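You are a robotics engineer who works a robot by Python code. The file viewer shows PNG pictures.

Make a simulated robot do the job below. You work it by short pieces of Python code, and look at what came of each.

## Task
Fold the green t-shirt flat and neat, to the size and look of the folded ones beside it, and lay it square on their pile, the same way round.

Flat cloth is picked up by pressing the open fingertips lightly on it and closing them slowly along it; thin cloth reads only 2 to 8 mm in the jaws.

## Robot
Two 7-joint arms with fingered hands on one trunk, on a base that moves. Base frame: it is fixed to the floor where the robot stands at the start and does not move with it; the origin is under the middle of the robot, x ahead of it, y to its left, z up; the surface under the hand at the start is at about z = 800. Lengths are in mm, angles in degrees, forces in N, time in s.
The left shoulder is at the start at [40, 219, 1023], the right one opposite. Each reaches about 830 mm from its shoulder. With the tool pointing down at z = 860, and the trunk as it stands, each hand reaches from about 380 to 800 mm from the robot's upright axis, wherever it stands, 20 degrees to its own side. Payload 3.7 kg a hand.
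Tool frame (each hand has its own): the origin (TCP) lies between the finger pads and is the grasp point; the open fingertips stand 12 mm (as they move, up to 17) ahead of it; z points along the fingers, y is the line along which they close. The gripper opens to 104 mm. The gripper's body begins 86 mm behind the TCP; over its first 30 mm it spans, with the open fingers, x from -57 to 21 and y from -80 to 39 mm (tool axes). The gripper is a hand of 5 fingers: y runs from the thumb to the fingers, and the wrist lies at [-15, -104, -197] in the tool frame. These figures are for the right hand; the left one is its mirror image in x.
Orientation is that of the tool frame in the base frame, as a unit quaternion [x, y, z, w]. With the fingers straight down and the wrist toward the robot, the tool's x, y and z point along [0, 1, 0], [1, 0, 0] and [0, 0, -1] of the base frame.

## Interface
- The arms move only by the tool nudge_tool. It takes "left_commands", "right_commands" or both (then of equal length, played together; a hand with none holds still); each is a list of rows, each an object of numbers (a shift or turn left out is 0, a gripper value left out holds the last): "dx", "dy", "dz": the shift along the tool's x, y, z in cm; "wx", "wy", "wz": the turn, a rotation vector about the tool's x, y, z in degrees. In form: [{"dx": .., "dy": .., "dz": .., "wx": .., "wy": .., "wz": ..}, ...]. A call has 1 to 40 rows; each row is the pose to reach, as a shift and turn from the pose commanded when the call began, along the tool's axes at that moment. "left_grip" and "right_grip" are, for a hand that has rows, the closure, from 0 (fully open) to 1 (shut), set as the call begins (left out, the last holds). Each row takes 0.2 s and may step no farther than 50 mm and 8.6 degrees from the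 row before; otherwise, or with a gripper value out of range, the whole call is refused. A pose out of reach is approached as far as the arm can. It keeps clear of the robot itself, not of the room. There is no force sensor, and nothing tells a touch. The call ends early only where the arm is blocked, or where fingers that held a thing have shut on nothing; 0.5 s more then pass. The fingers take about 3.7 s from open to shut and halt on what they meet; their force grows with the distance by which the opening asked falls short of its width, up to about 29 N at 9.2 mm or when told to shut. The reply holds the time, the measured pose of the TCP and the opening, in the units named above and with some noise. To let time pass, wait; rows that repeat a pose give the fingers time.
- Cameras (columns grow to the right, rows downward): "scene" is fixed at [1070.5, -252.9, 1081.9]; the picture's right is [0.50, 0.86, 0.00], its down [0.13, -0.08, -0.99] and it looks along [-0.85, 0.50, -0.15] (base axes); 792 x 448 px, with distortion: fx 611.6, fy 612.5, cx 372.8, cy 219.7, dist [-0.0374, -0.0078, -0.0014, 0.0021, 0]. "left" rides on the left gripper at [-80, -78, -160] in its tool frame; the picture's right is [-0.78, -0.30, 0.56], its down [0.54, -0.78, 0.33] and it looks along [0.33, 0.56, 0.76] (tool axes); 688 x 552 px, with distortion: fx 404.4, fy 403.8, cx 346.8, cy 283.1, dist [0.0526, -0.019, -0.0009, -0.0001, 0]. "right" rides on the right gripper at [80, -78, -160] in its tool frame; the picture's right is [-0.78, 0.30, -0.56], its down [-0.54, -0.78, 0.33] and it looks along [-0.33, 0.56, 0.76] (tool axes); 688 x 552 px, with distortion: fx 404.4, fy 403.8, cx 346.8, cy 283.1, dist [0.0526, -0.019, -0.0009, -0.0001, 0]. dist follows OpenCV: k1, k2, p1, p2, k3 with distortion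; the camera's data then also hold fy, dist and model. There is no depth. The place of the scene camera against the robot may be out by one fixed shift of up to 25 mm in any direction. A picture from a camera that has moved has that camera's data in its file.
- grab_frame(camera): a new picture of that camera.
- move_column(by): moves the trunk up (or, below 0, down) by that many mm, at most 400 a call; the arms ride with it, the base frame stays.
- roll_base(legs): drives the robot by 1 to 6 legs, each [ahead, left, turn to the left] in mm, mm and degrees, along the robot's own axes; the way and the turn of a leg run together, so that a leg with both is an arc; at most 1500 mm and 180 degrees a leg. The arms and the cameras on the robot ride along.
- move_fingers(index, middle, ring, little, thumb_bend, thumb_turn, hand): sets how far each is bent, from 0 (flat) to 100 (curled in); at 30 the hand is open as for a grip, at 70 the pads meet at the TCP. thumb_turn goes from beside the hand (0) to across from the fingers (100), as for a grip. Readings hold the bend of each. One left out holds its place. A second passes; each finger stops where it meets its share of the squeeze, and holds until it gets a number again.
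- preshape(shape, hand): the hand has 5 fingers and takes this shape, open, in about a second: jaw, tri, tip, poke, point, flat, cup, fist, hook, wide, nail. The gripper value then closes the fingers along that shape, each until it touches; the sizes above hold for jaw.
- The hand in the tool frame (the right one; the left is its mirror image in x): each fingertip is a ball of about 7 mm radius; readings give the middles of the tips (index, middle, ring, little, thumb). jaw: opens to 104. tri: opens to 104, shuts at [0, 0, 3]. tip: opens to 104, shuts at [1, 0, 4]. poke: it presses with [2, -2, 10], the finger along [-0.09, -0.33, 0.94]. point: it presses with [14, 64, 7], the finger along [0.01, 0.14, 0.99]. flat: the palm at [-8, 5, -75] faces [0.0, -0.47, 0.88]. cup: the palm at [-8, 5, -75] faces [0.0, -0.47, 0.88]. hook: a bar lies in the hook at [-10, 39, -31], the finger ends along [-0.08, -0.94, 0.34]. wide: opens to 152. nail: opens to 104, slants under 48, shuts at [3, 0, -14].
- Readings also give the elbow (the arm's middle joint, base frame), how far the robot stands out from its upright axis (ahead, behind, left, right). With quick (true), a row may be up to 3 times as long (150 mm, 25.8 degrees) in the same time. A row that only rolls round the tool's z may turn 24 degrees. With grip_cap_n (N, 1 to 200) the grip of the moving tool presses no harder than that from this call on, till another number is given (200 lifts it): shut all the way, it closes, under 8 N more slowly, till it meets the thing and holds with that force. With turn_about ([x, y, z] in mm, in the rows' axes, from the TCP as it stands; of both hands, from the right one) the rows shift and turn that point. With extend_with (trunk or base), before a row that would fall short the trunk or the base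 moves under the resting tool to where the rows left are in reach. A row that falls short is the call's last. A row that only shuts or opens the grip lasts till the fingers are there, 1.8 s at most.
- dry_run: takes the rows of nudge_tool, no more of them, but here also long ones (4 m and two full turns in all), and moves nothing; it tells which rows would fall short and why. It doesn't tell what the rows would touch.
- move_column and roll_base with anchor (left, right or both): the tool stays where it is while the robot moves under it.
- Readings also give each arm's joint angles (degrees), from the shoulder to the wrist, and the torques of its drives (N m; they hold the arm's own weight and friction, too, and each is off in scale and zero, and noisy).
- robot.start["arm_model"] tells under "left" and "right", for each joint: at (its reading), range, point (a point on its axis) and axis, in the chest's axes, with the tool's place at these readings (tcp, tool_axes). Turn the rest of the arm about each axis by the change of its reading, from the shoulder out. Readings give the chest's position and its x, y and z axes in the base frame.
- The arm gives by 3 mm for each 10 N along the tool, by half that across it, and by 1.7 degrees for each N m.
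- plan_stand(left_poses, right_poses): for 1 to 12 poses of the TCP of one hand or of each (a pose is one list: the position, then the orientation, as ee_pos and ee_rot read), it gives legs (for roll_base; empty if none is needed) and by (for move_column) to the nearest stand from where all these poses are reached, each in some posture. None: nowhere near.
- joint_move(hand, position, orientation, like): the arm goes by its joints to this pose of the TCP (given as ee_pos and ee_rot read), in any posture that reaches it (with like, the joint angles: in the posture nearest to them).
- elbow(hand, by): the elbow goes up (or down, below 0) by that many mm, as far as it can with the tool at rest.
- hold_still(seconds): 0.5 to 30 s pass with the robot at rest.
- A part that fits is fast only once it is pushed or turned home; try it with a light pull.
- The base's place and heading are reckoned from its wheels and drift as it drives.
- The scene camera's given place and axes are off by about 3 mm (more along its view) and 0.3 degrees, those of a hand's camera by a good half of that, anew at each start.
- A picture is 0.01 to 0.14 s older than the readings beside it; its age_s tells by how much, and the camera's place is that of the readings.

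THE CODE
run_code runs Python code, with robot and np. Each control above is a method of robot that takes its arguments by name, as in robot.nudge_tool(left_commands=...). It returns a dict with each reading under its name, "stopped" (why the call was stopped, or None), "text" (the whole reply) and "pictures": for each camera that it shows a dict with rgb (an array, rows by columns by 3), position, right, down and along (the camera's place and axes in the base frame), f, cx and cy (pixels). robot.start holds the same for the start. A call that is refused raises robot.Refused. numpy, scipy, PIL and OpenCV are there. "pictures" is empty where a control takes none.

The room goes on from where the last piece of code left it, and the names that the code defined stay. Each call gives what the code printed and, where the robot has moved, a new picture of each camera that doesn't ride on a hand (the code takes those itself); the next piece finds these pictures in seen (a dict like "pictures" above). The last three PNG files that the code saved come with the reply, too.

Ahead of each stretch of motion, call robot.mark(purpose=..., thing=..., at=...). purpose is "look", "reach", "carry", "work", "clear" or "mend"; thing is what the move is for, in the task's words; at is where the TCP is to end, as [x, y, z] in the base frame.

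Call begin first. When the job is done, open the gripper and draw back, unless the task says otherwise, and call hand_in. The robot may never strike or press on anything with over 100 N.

Request:
begin()

```text
The code runs in /workdir/runs/start0.
time_s: 0.0
left_ee_pos: [549.2, 230.6, 1085.0]
left_ee_rot: [0.706, 0.709, -0.001, -0.002]
left_opening: 103.7
left_shape: jaw
left_bend: [30.0, 30.0, 30.0, 30.0, 30.0, 97.0]
left_fingertips: [[-5.8, 58.1, 3.1], [11.1, 58.9, 4.0], [27.8, 60.3, 0.0], [42.9, 57.2, -19.7], [0.1, -58.4, 1.9]]
left_joint angles: [108.7, 41.0, -67.6, 83.8, 75.0, -98.5, 39.1]
left_joint torques: [17.18, -0.38, 8.96, -0.43, -0.51, 0.55, -0.1]
left_elbow: [276.1, 413.0, 1110.9]
right_ee_pos: [506.7, -238.9, 1024.8]
right_ee_rot: [0.706, 0.708, 0.004, 0.002]
right_opening: 103.7
right_shape: jaw
right_bend: [30.0, 30.0, 30.0, 30.0, 30.0, 97.0]
right_fingertips: [[6.4, 57.2, 3.0], [-10.8, 59.3, 3.8], [-27.0, 59.2, -0.6], [-42.5, 56.7, -18.6], [0.5, -59.1, 2.8]]
right_joint angles: [99.8, 51.0, -64.1, 103.0, -105.8, 97.1, -133.0]
right_joint torques: [13.28, -0.63, 5.95, -1.31, -0.69, -0.75, 0.0]
right_elbow: [249.0, -454.0, 1068.0]
trunk travel left (down, up): [-260.0, 212.0]
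robot x, y, heading: [-0.4, 1.3, 0.2]
stands out: [630.0, 420.0, 490.0, 530.0]
chest position: [1.9, -0.2, 1022.2]
chest axes: [[1.0, 0.0, -0.0018], [0.0, 1.0, 0.0002], [0.0018, -0.0002, 1.0]]
at 0 s; pictures: scene
```

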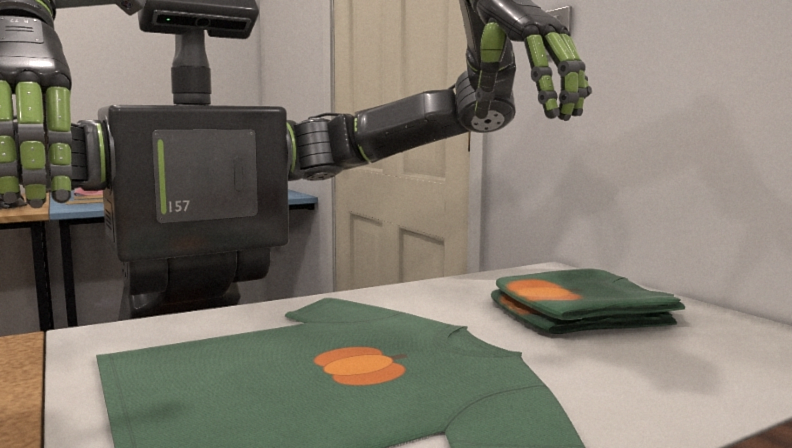

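```python
from PIL import Image
import cv2, json
print(robot.start.keys())
P={}
for c in ['scene','left','right']:
    r=robot.grab_frame(camera=c)
    p=r['pictures'][c]; P[c]=p
    print(c,{k:v for k,v in p.items() if k!='rgb'})
    im=Image.fromarray(p['rgb']); im.resize((im.width*2,im.height*2),Image.LANCZOS).save(f'{c}0.png')
print(robot.start['arm_model'])
```

```text
dict_keys(['stopped', 'text', 'time_s', 'left_ee_pos', 'left_ee_rot', 'left_opening', 'left_shape', 'left_bend', 'left_fingertips', 'left_joint angles', 'left_joint torques', 'left_elbow', 'right_ee_pos', 'right_ee_rot', 'right_opening', 'right_shape', 'right_bend', 'right_fingertips', 'right_joint angles', 'right_joint torques', 'right_elbow', 'trunk travel left (down, up)', 'robot x, y, heading', 'stands out', 'chest position', 'chest axes', 'pictures', 'arm_model'])
scene {'position': array([1070.5, -252.9, 1081.9]), 'right': array([0.5028, 0.8644, 0.    ]), 'down': array([ 0.132 , -0.0768, -0.9883]), 'along': array([-0.8543,  0.4969, -0.1528]), 'f': 611.6, 'cx': 372.8, 'cy': 219.7, 'fy': 612.5, 'dist': array([-0.0374, -0.0078, -0.0014,  0.0021,  0.    ]), 'model': 'radial', 'age_s': 0.029}
left {'position': array([ 472.7,  149.8, 1245.3]), 'right': array([-0.296 , -0.7763, -0.5566]), 'down': array([-0.7794,  0.5331, -0.3291]), 'along': array([ 0.5521,  0.3364, -0.7629]), 'f': 404.4, 'cx': 346.8, 'cy': 283.1, 'fy': 403.8, 'dist': array([ 0.0526, -0.019 , -0.0009, -0.0001,  0.    ]), 'model': 'radial', 'age_s': 0.029}
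right {'position': array([ 427.3, -159.3, 1184.1]), 'right': array([ 0.2932, -0.776 ,  0.5584]), 'down': array([-0.7729, -0.5361, -0.3393]), 'along': array([ 0.5628, -0.3321, -0.757 ]), 'f': 404.4, 'cx': 346.8, 'cy': 283.1, 'fy': 403.8, 'dist': array([ 0.0526, -0.019 , -0.0009, -0.0001,  0.    ]), 'model': 'radial', 'age_s': 0.037}
{'left': {'at': [108.7, 40.96, -67.55, 83.85, 75.04, -98.52, 39.15], 'range': [[-66.0, 170.0], [-23.0, 147.0], [-147.0, 147.0], [2.0, 144.0], [-164.0, 164.0], [-115.0, 115.0], [-172.0, 172.0]], 'point': [[38.1, 150.8, 0.6], [38.1, 219.3, 0.6], [106.2, 281.7, 23.8], [273.9, 413.3, 88.9], [336.3, 369.4, 146.9], [440.7, 245.2, 262.3], [473.8, 245.4, 218.4]], 'axis': [[0.0, -1.0, 0.0002], [-0.3223, 0.0001, 0.9466], [-0.7149, -0.6556, -0.2433], [0.5348, -0.2885, -0.7942], [-0.5245, 0.6236, -0.5797], [-0.5019, -0.7764, -0.3811], [-0.6024, -0.0024, 0.7982]], 'slides': [False, False, False, False, False, False, False], 'tcp': [545.3, 230.7, 65.1], 'tool_axes': [[-0.0026, 1.0, 0.001], [1.0, 0.0026, 0.0007], [0.0007, 0.001, -1.0]]}, 'right': {'at': [99.84, 50.97, -64.1, 102.96, -105.83, 97.11, -132.98], 'range': [[-66.0, 170.0], [-23.0, 147.0], [-147.0, 147.0], [2.0, 144.0], [-164.0, 164.0], [-115.0, 115.0], [-172.0, 172.0]], 'point': [[38.1, -150.5, 0.7], [38.1, -219.0, 0.7], [97.2, -292.9, 11.1], [247.1, -454.1, 46.3], [304.9, -398.6, 98.9], [396.1, -254.0, 200.9], [429.7, -253.9, 157.3]], 'axis': [[0.0, -1.0, 0.0002], [0.1728, -0.0002, -0.985], [0.6203, -0.7768, 0.1089], [-0.4896, -0.2749, 0.8275], [0.4581, 0.7264, 0.5124], [-0.5802, 0.681, -0.4467], [0.6115, 0.002, -0.7913]], 'slides': [False, False, False, False, False, False, False], 'tcp': [502.9, -238.6, 4.9], 'tool_axes': [[-0.002, 1.0, 0.001], [0.9999, 0.002, 0.0121], [0.0121, 0.001, -0.9999]]}}
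at 0 s; pictures: scene0.png, left0.png, right0.png
```

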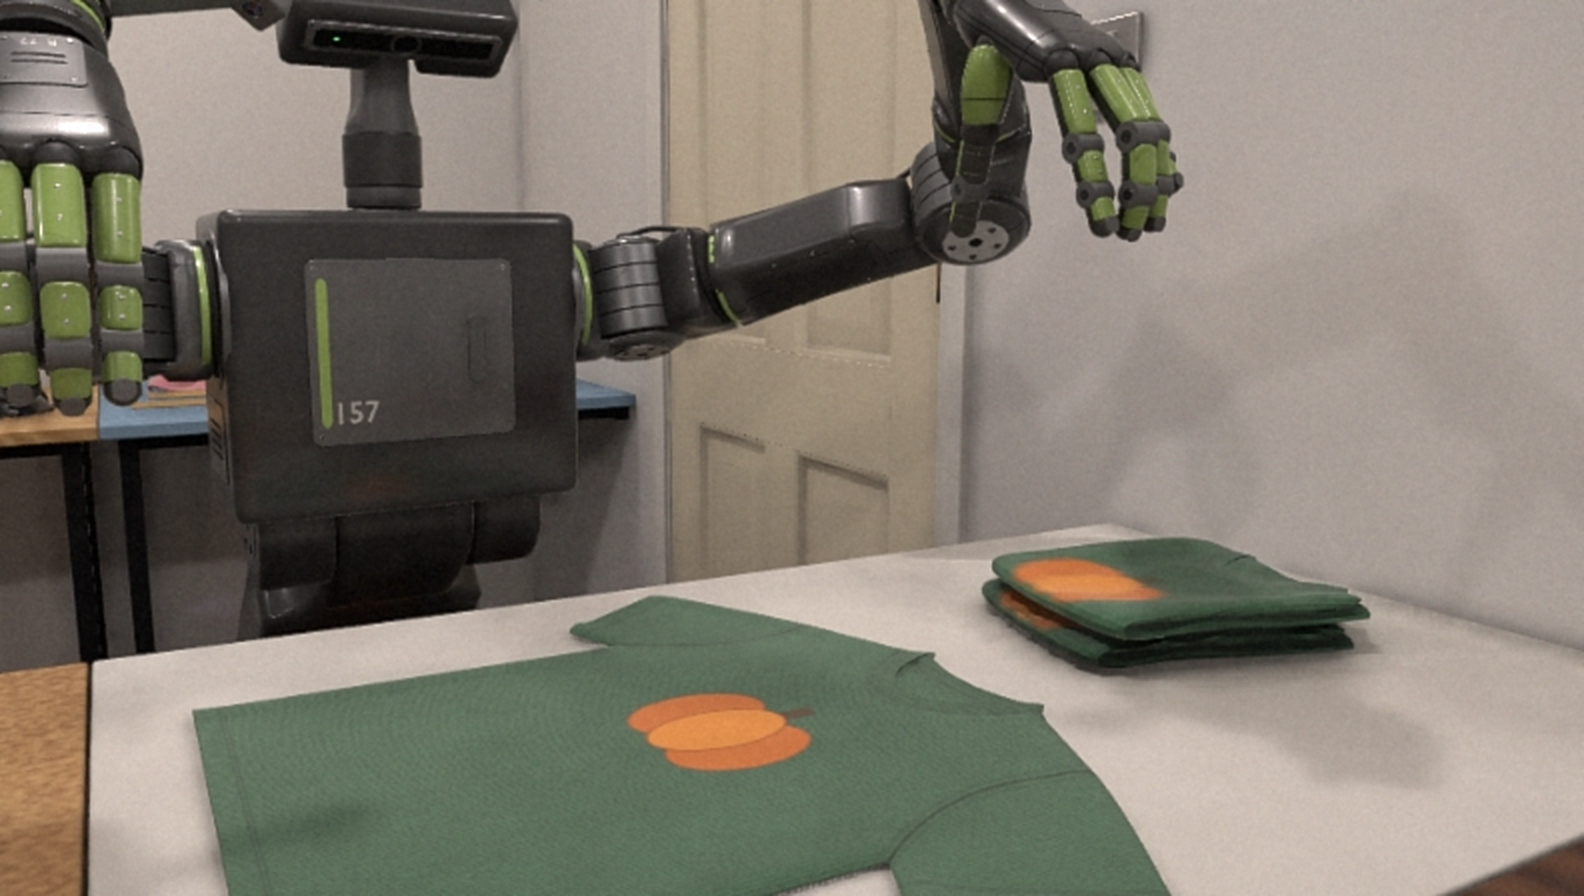

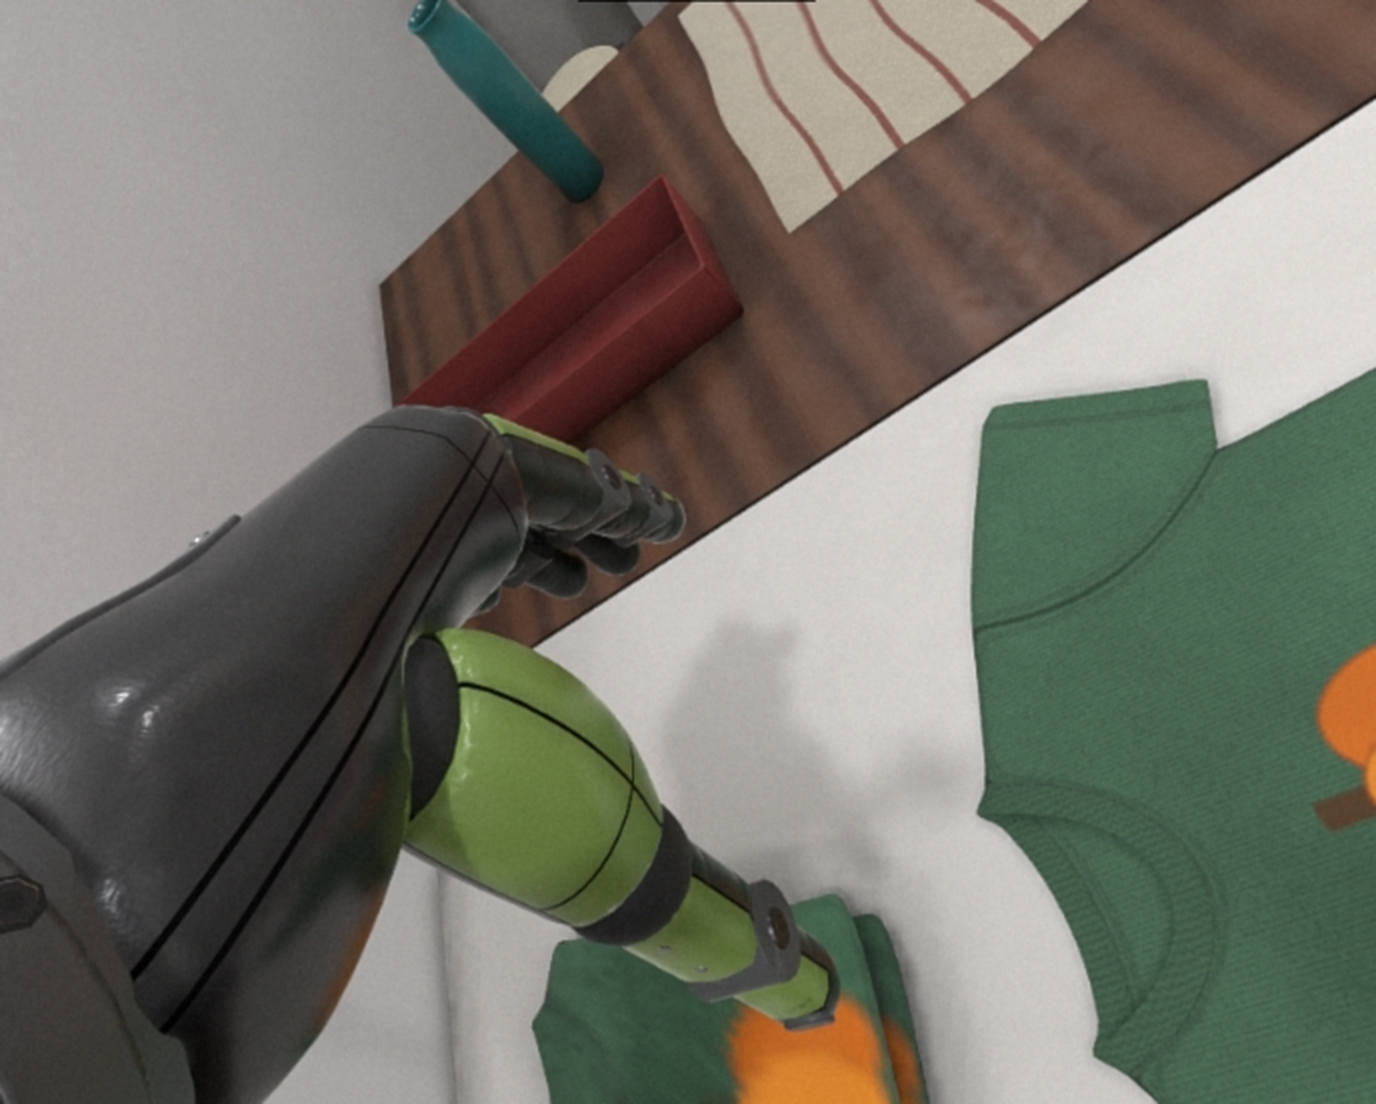

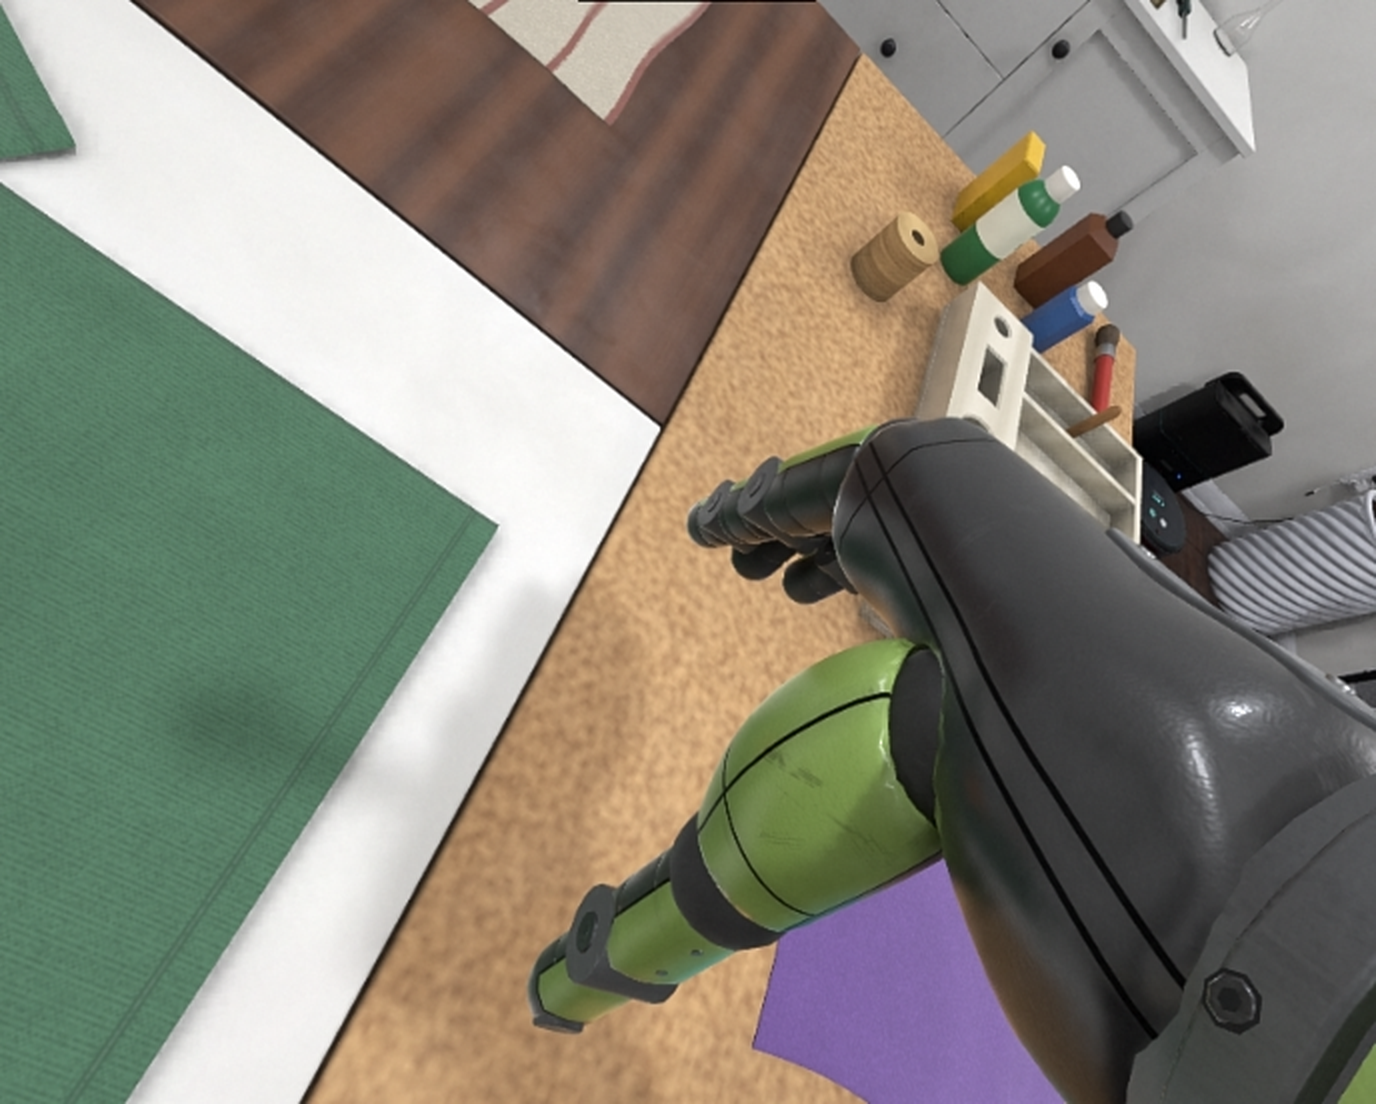

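```python
from scipy.spatial.transform import Rotation as Rot
from PIL import ImageDraw
def KD(p):
    return np.array([[p['f'],0,p['cx']],[0,p.get('fy',p['f']),p['cy']],[0,0,1.]]), np.array(p.get('dist',np.zeros(5)),float)
def Rm(p):
    R=np.array([p['right'],p['down'],p['along']],float); u,s,vt=np.linalg.svd(R); return u@vt
def proj(p,X):
    X=np.asarray(X,float); sh=X.shape[:-1]; X=X.reshape(-1,3)
    c=(X-p['position'])@Rm(p).T
    K,D=KD(p); z=c[:,2]; x=c[:,0]/z; y=c[:,1]/z; r2=x*x+y*y
    k=1+D[0]*r2+D[1]*r2**2+D[4]*r2**3
    xd=x*k+2*D[2]*x*y+D[3]*(r2+2*x*x); yd=y*k+D[2]*(r2+2*y*y)+2*D[3]*x*y
    uv=np.stack([K[0,0]*xd+K[0,2],K[1,1]*yd+K[1,2]],-1)
    uv[(z<=1)|(r2>2.0)]=-1e4
    return uv.reshape(sh+(2,))
def ray(p,u,v):
    K,D=KD(p); n=cv2.undistortPoints(np.array([[[u,v]]],float),K,D)[0,0]
    d=Rm(p).T@np.array([n[0],n[1],1]); return d/np.linalg.norm(d)
def bp(p,u,v,z=800):
    d=ray(p,u,v); t=(z-p['position'][2])/d[2]; return p['position']+t*d
def tri(obs):
    A=np.zeros((3,3)); b=np.zeros(3)
    for p,u,v in obs:
        d=ray(p,u,v); M=np.eye(3)-np.outer(d,d); A+=M; b+=M@p['position']
    X=np.linalg.solve(A,b)
    return X,[np.round(proj(p,X)-[u,v],1) for p,u,v in obs]
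def ortho(p,z=800,xr=(200,950),yr=(-400,700),s=1.2,grid=True):
    # picture: up = +x, left = +y
    xs=np.arange(xr[1],xr[0],-1/s); ys=np.arange(yr[1],yr[0],-1/s)
    Y,X=np.meshgrid(ys,xs); uv=proj(p,np.stack([X,Y,np.full_like(X,z)],-1)).astype(np.float32)
    im=cv2.remap(p['rgb'],uv[...,0],uv[...,1],cv2.INTER_CUBIC)
    im=Image.fromarray(im)
    if grid:
        d=ImageDraw.Draw(im,'RGBA')
        for x in range(int(np.ceil(xr[0]/50)*50),xr[1],50):
            v=(xr[1]-x)*s; d.line([(0,v),(im.width,v)],fill=(255,255,0,110 if x%100==0 else 45)); d.text((2,v),str(x),fill=(255,0,0,255))
        for y in range(int(np.ceil(yr[0]/50)*50),yr[1],50):
            u=(yr[1]-y)*s; d.line([(u,0),(u,im.height)],fill=(255,255,0,110 if y%100==0 else 45)); d.text((u+2,2),str(y),fill=(255,0,0,255))
    return im
P0=dict(P)
for c in P: ortho(P[c]).save(f'o_{c}.png')
```

```text
at 0 s; pictures: o_scene.png, o_left.png, o_right.png
```

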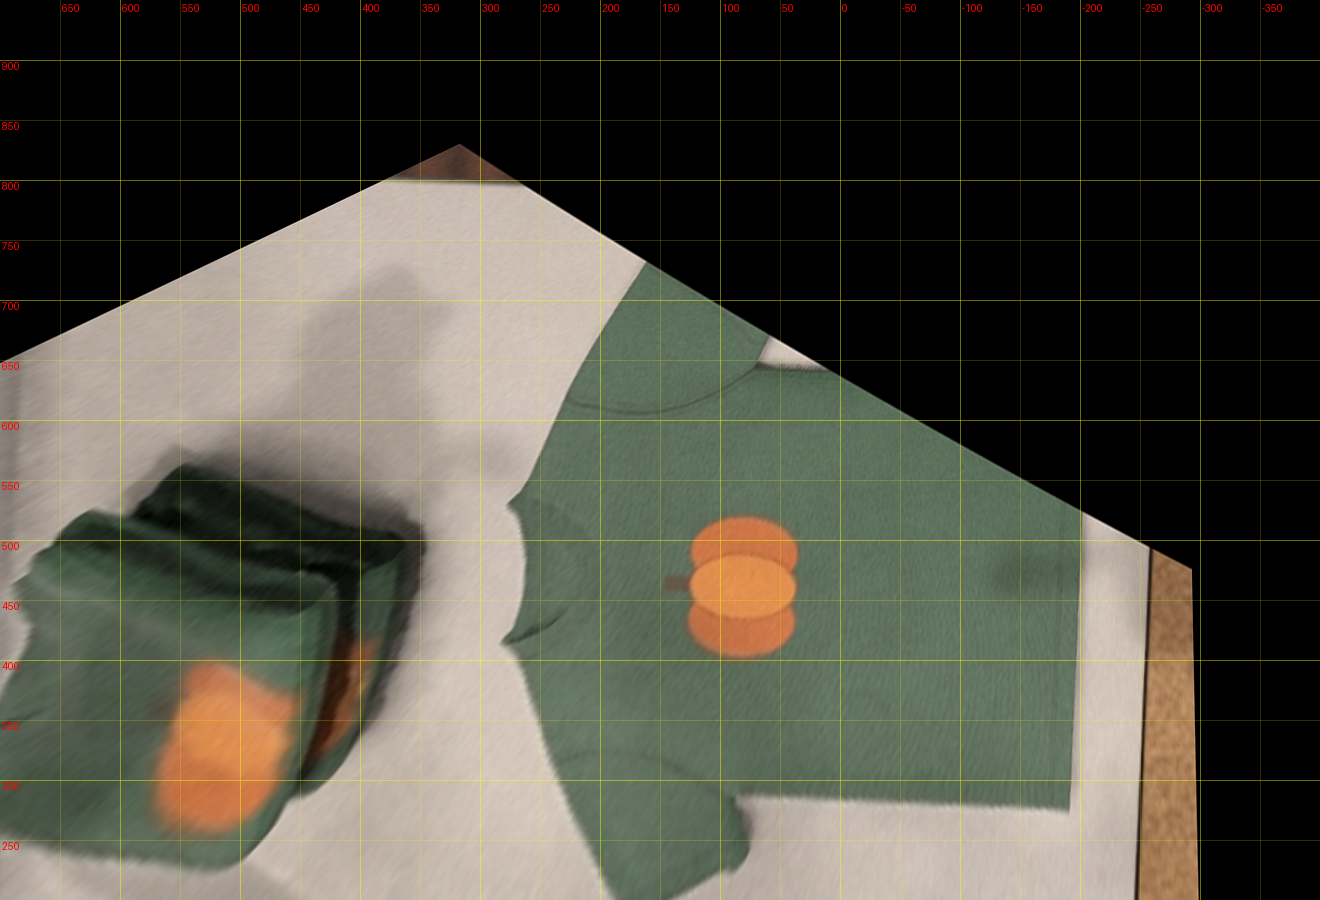

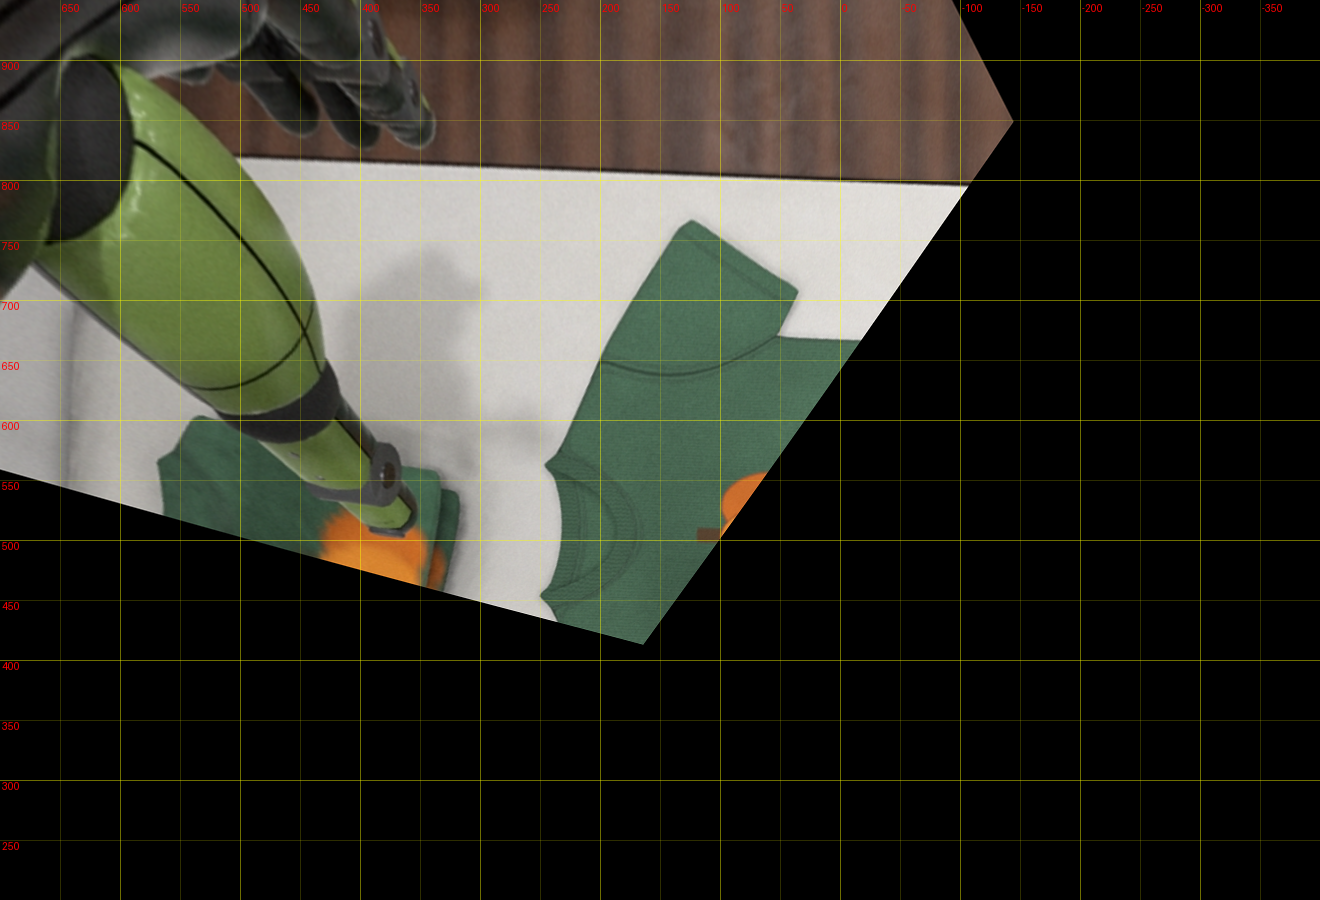

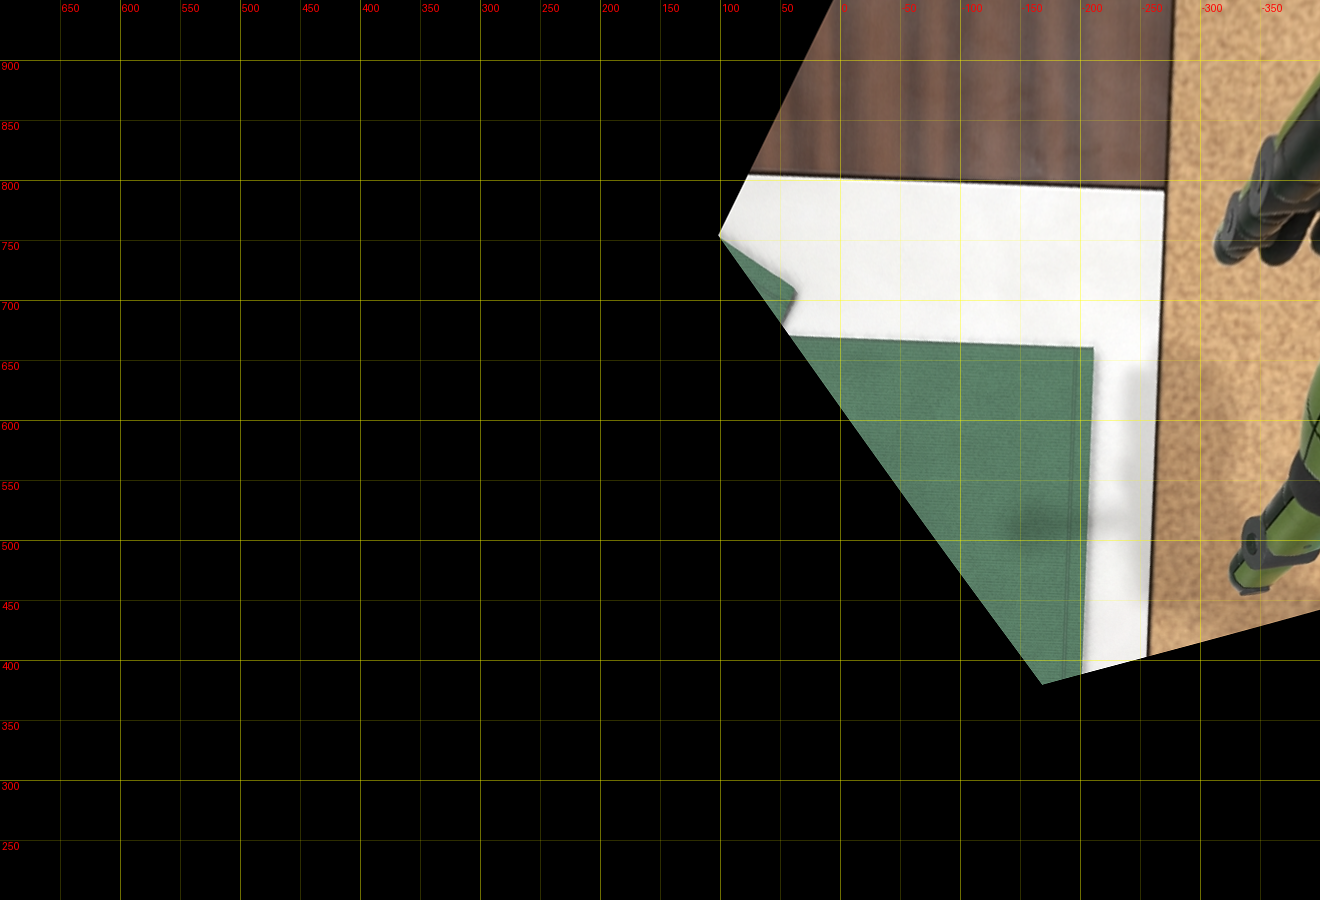

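```python
def crop(p,box,s=4,name=None,gam=1.0):
    a=p['rgb'] if isinstance(p,dict) else p
    a=(255*(a/255.)**gam).astype(np.uint8)
    im=Image.fromarray(a).crop(box); im=im.resize((int(im.width*s),int(im.height*s)),Image.BICUBIC)
    d=ImageDraw.Draw(im,'RGBA')
    for u in range((box[0]+19)//20*20,box[2],20):
        d.line([((u+.5-box[0])*s,0),((u+.5-box[0])*s,8)],fill=(255,0,0,255)); d.text(((u-box[0])*s,9),str(u),fill=(255,0,0,255))
    for v in range((box[1]+19)//20*20,box[3],20):
        d.line([(0,(v+.5-box[1])*s),(8,(v+.5-box[1])*s)],fill=(255,0,0,255)); d.text((10,(v-box[1])*s),str(v),fill=(255,0,0,255))
    if name: im.save(name)
    return im
def avg(c,n=6):
    ps=[robot.grab_frame(camera=c)['pictures'][c] for _ in range(n)]
    p=dict(ps[0]); p['rgb']=np.mean([q['rgb'].astype(float) for q in ps],0).round().astype(np.uint8)
    for k in ['position','right','down','along']: p[k]=np.mean([q[k] for q in ps],0)
    return p
S0=avg('scene',10); L0=avg('left'); R0=avg('right')
crop(S0,(470,245,710,355),6,'a.png',0.6)
crop(L0,(240,400,520,552),5,'b.png',0.7)
crop(S0,(260,280,600,448),4.5,'c.png',0.8)
```

```text
at 0 s; pictures: a.png, b.png, c.png
```

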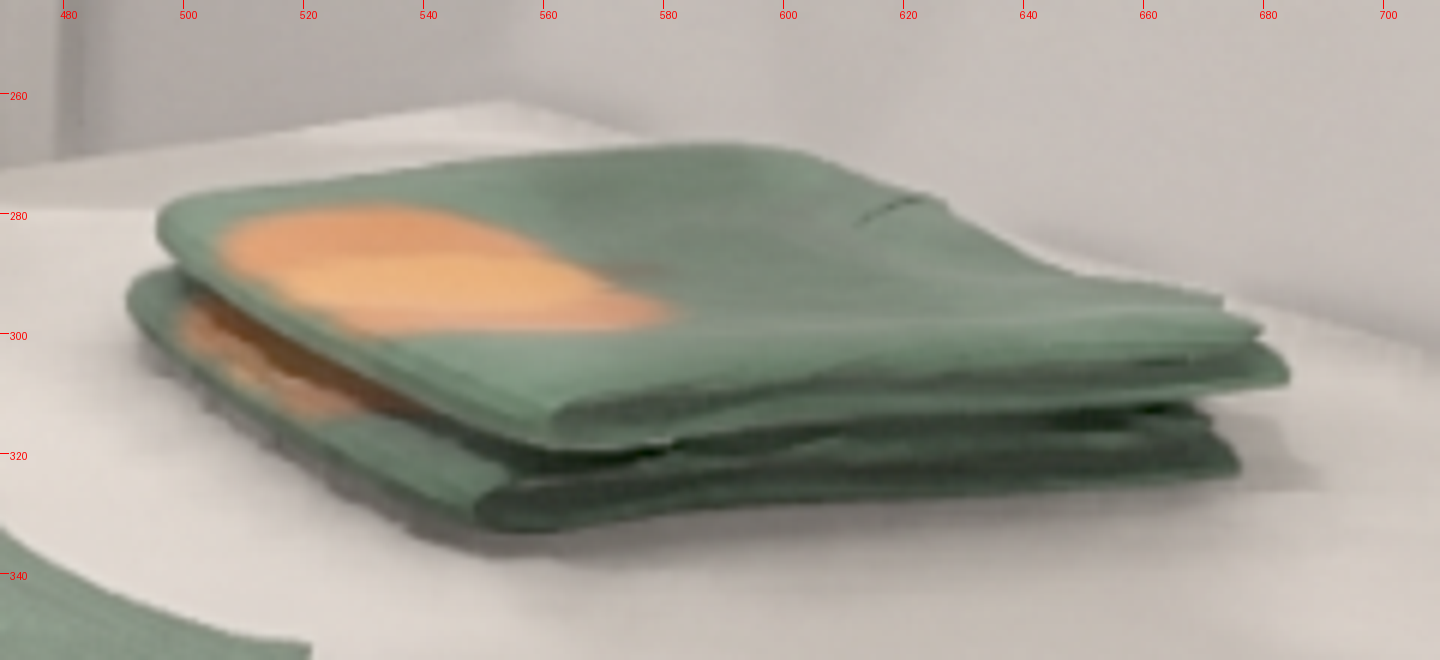

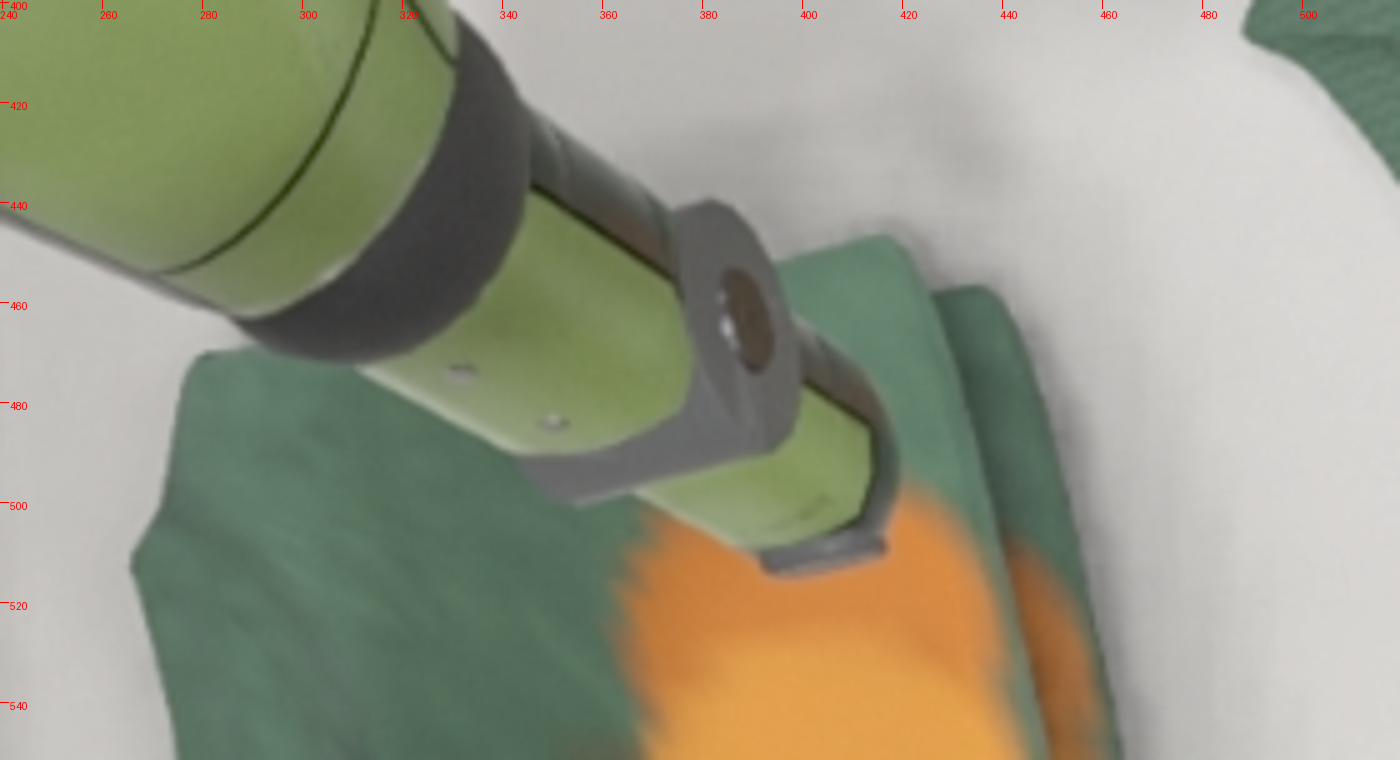

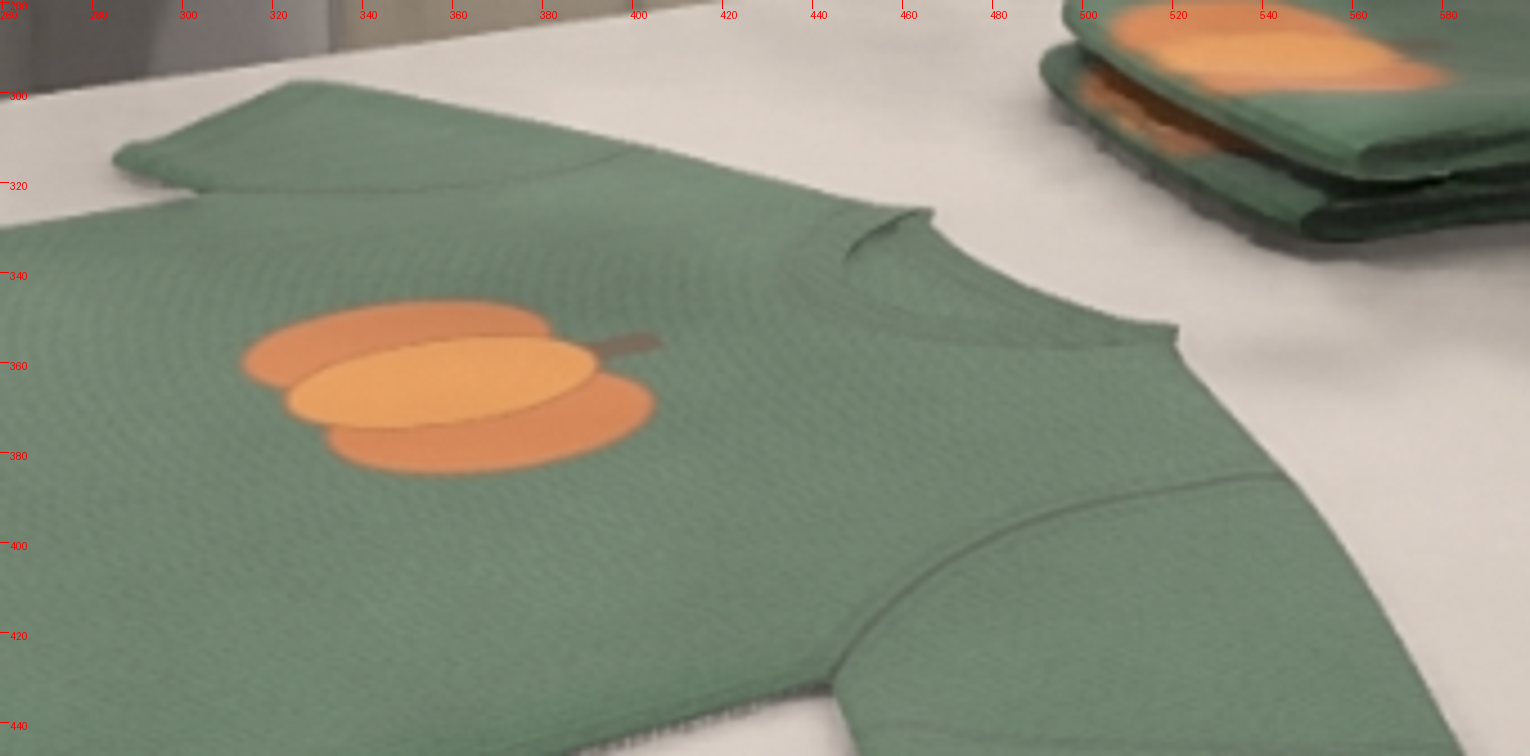

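```python
crop(L0,(470,170,688,400),5,'a.png',0.8)
crop(L0,(470,370,688,552),6,'b.png',0.8)
crop(R0,(0,0,350,300),4,'c.png',0.8)
```

```text
at 0 s; pictures: a.png, b.png, c.png
```

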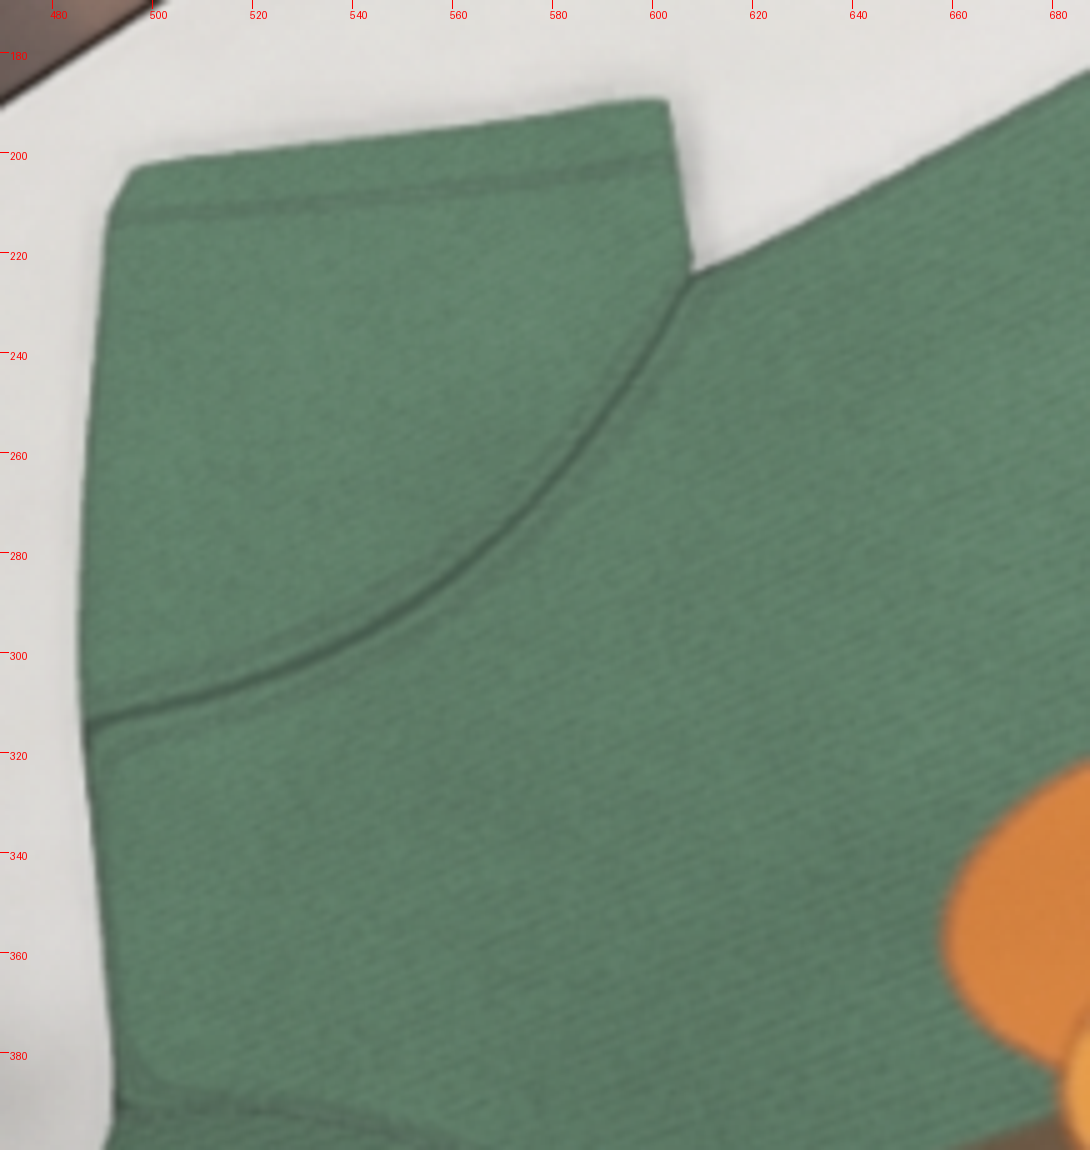

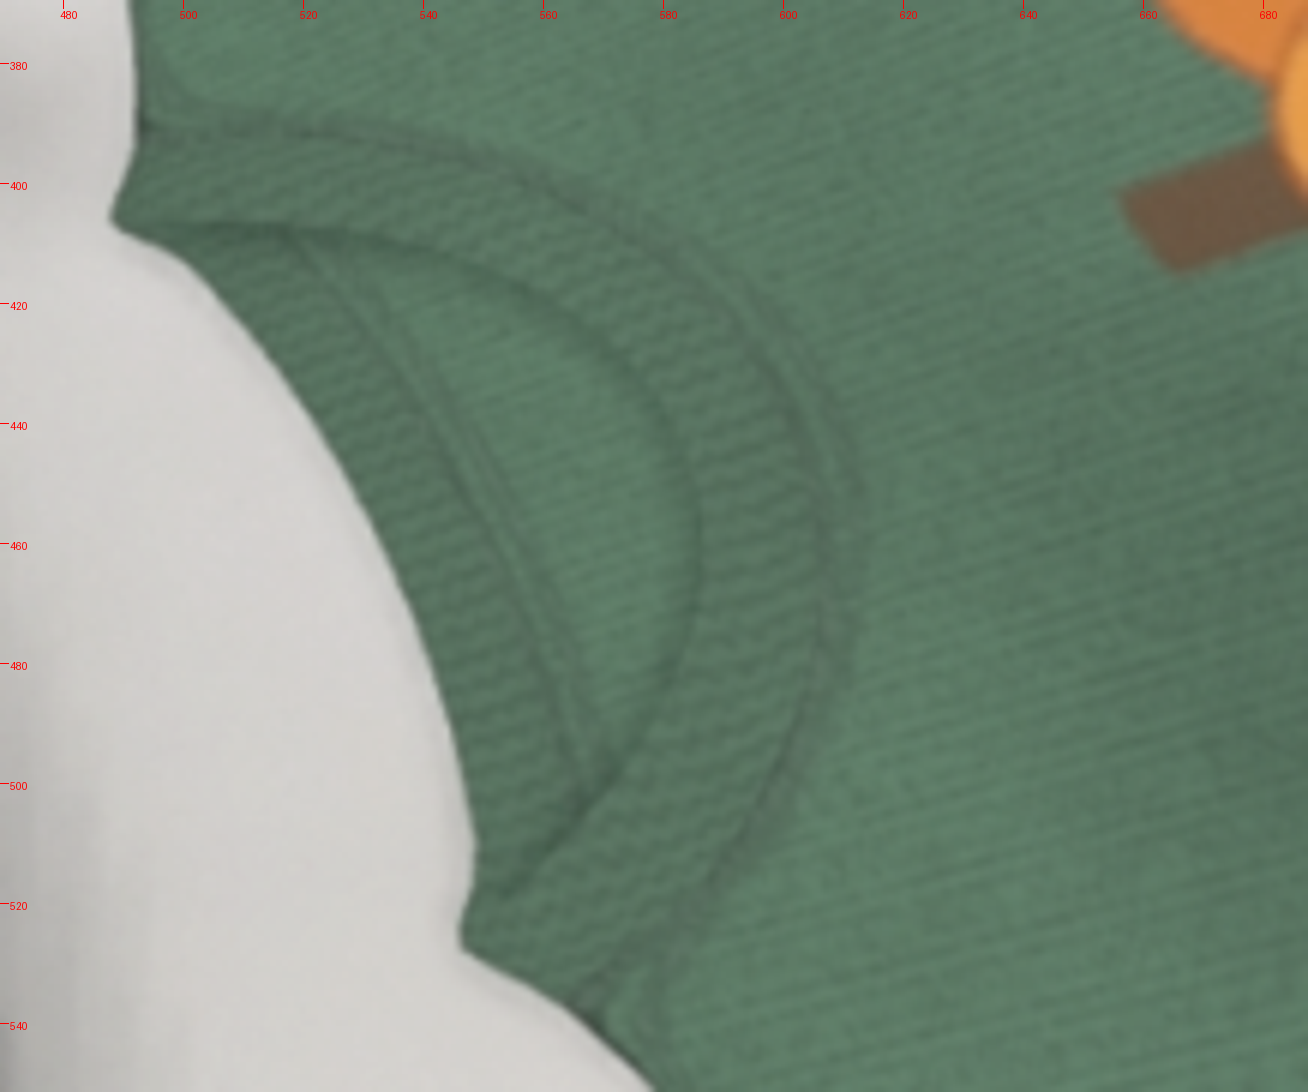

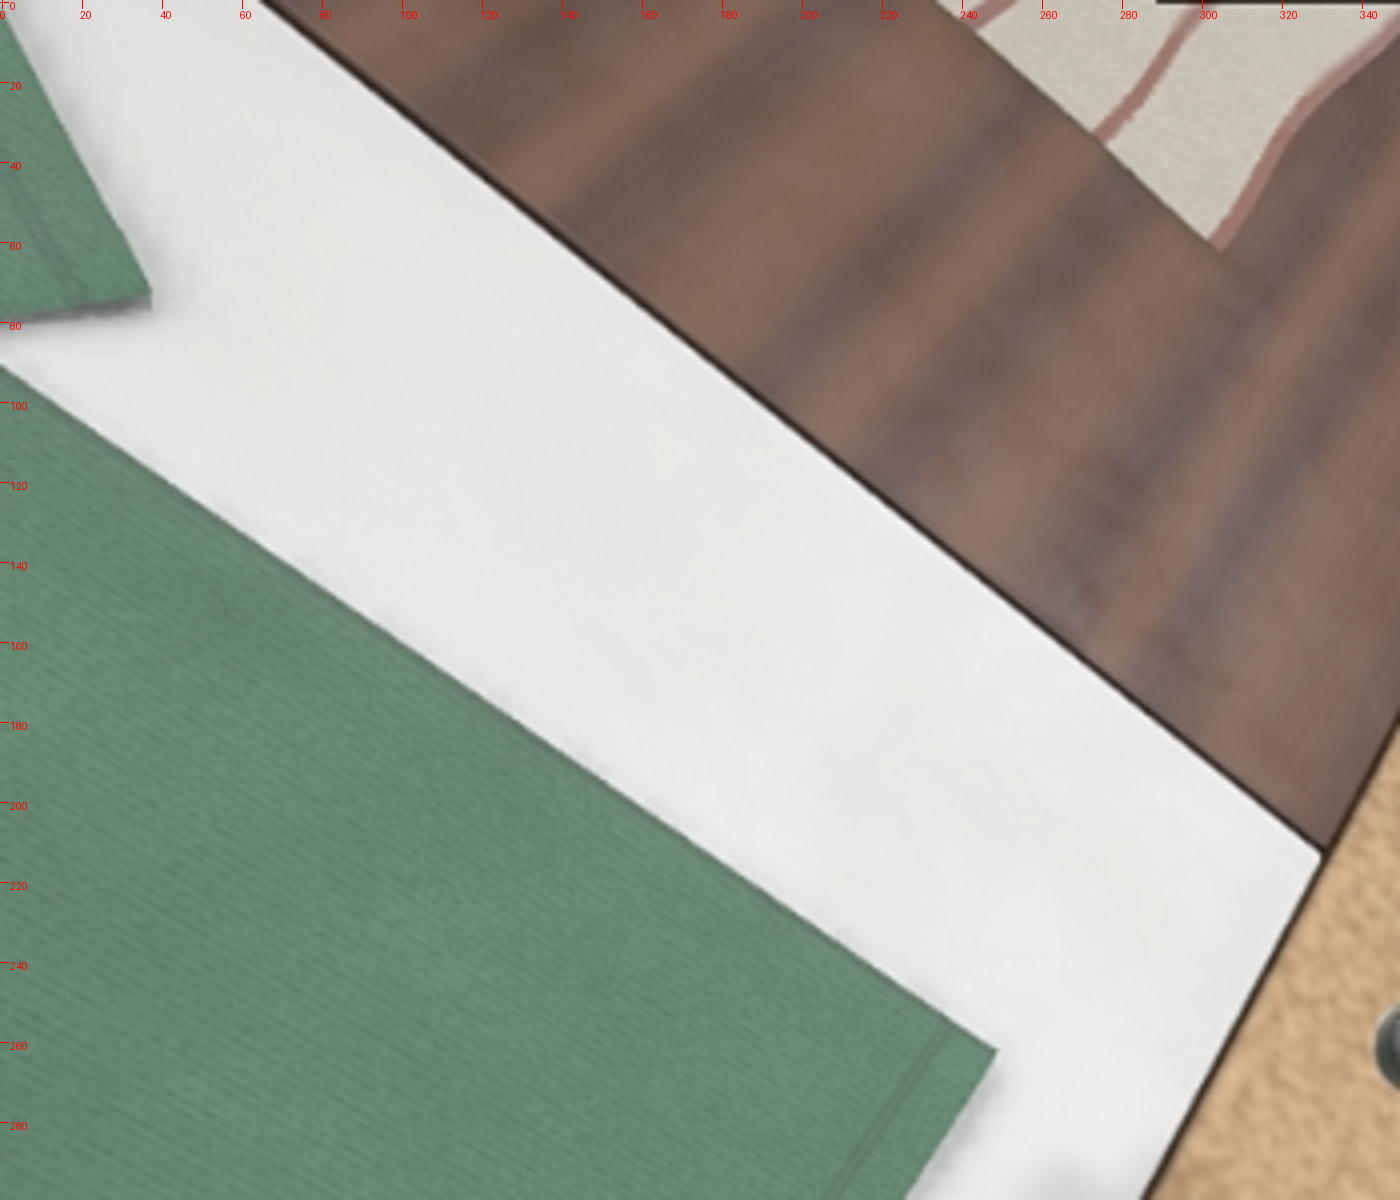

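```python
from scipy.optimize import least_squares
print('sleeve corner',tri([(L0,603,189.5),(R0,37.3,72.5)]))
pairs=[((466.5,326.5),(546.3,527)),((521,352),(488,406)),((405.5,355),(660.5,407.5)),((444,430.5),(607.5,225)),((545,385),(487,314)),((394,362.3),(681.5,382.5))]
st=robot.start
def tipw(r,h,i):
    return np.array(r[h+'_ee_pos'])+Rot.from_quat(r[h+'_ee_rot']).apply(r[h+'_fingertips'][i])
for h in ['left','right']:
    for i in range(5): print(h,i,tipw(st,h,i).round(1),proj(S0,tipw(st,h,i)).round(1))
crop(S0,(440,0,620,140),6,'a.png',0.6); crop(S0,(0,100,120,230),6,'b.png',0.6)
def shifted(p,q):
    p=dict(p); p['position']=p['position']+q[:3]; R=Rot.from_rotvec(np.radians(q[3:6]))
    for k in ['right','down','along']: p[k]=R.apply(p[k])
    return p
for zc in [800,806]:
    W=[bp(L0,*b,zc) for a,b in pairs]
    f=lambda q: np.concatenate([(proj(shifted(S0,q),np.array(W))-np.array([a for a,b in pairs])).ravel(),q[3:]/0.3])
    s=least_squares(f,np.zeros(6)); print(zc,s.x.round(2),s.fun.round(1))
```

```text
sleeve corner (array([705.5622989 ,  35.87638368, 804.82241465]), [array([-0.2, -0.5]), array([-0.5,  0.4])])
left 0 [ 607.3  225.1 1081.6] [546.6 125.4]
left 1 [ 608.   242.  1080.8] [558.7 126.3]
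left 2 [ 609.4  258.7 1084.8] [571.  122.5]
left 3 [ 606.3  273.7 1104.5] [579.4 103.9]
left 4 [ 490.8  230.5 1083.3] [477.9 123.8]
right 0 [ 563.9 -232.3 1022.3] [ 56.8 206.7]
right 1 [ 566.1 -249.5 1021.5] [ 31.4 209.7]
right 2 [ 566.  -265.7 1025.8] [  6.  205.2]
right 3 [ 563.4 -281.3 1043.8] [-20.7 181.1]
right 4 [ 447.6 -238.6 1021.5] [ 42.5 193.4]
800 [12.71 -5.32 -9.45 -0.11 -0.18  0.29] [-0.1 -0.9 -0.4 -0.3 -0.1  1.1  0.9 -1.7  0.5  1.2 -1.1  0.8 -0.4 -0.6
  1. ]
806 [ 4.48  0.17 -7.13 -0.11 -0.18  0.29] [-0.1 -0.9 -0.4 -0.3 -0.1  1.1  0.9 -1.7  0.5  1.2 -1.1  0.8 -0.4 -0.6
  1. ]
at 0 s; pictures: a.png, b.png
```

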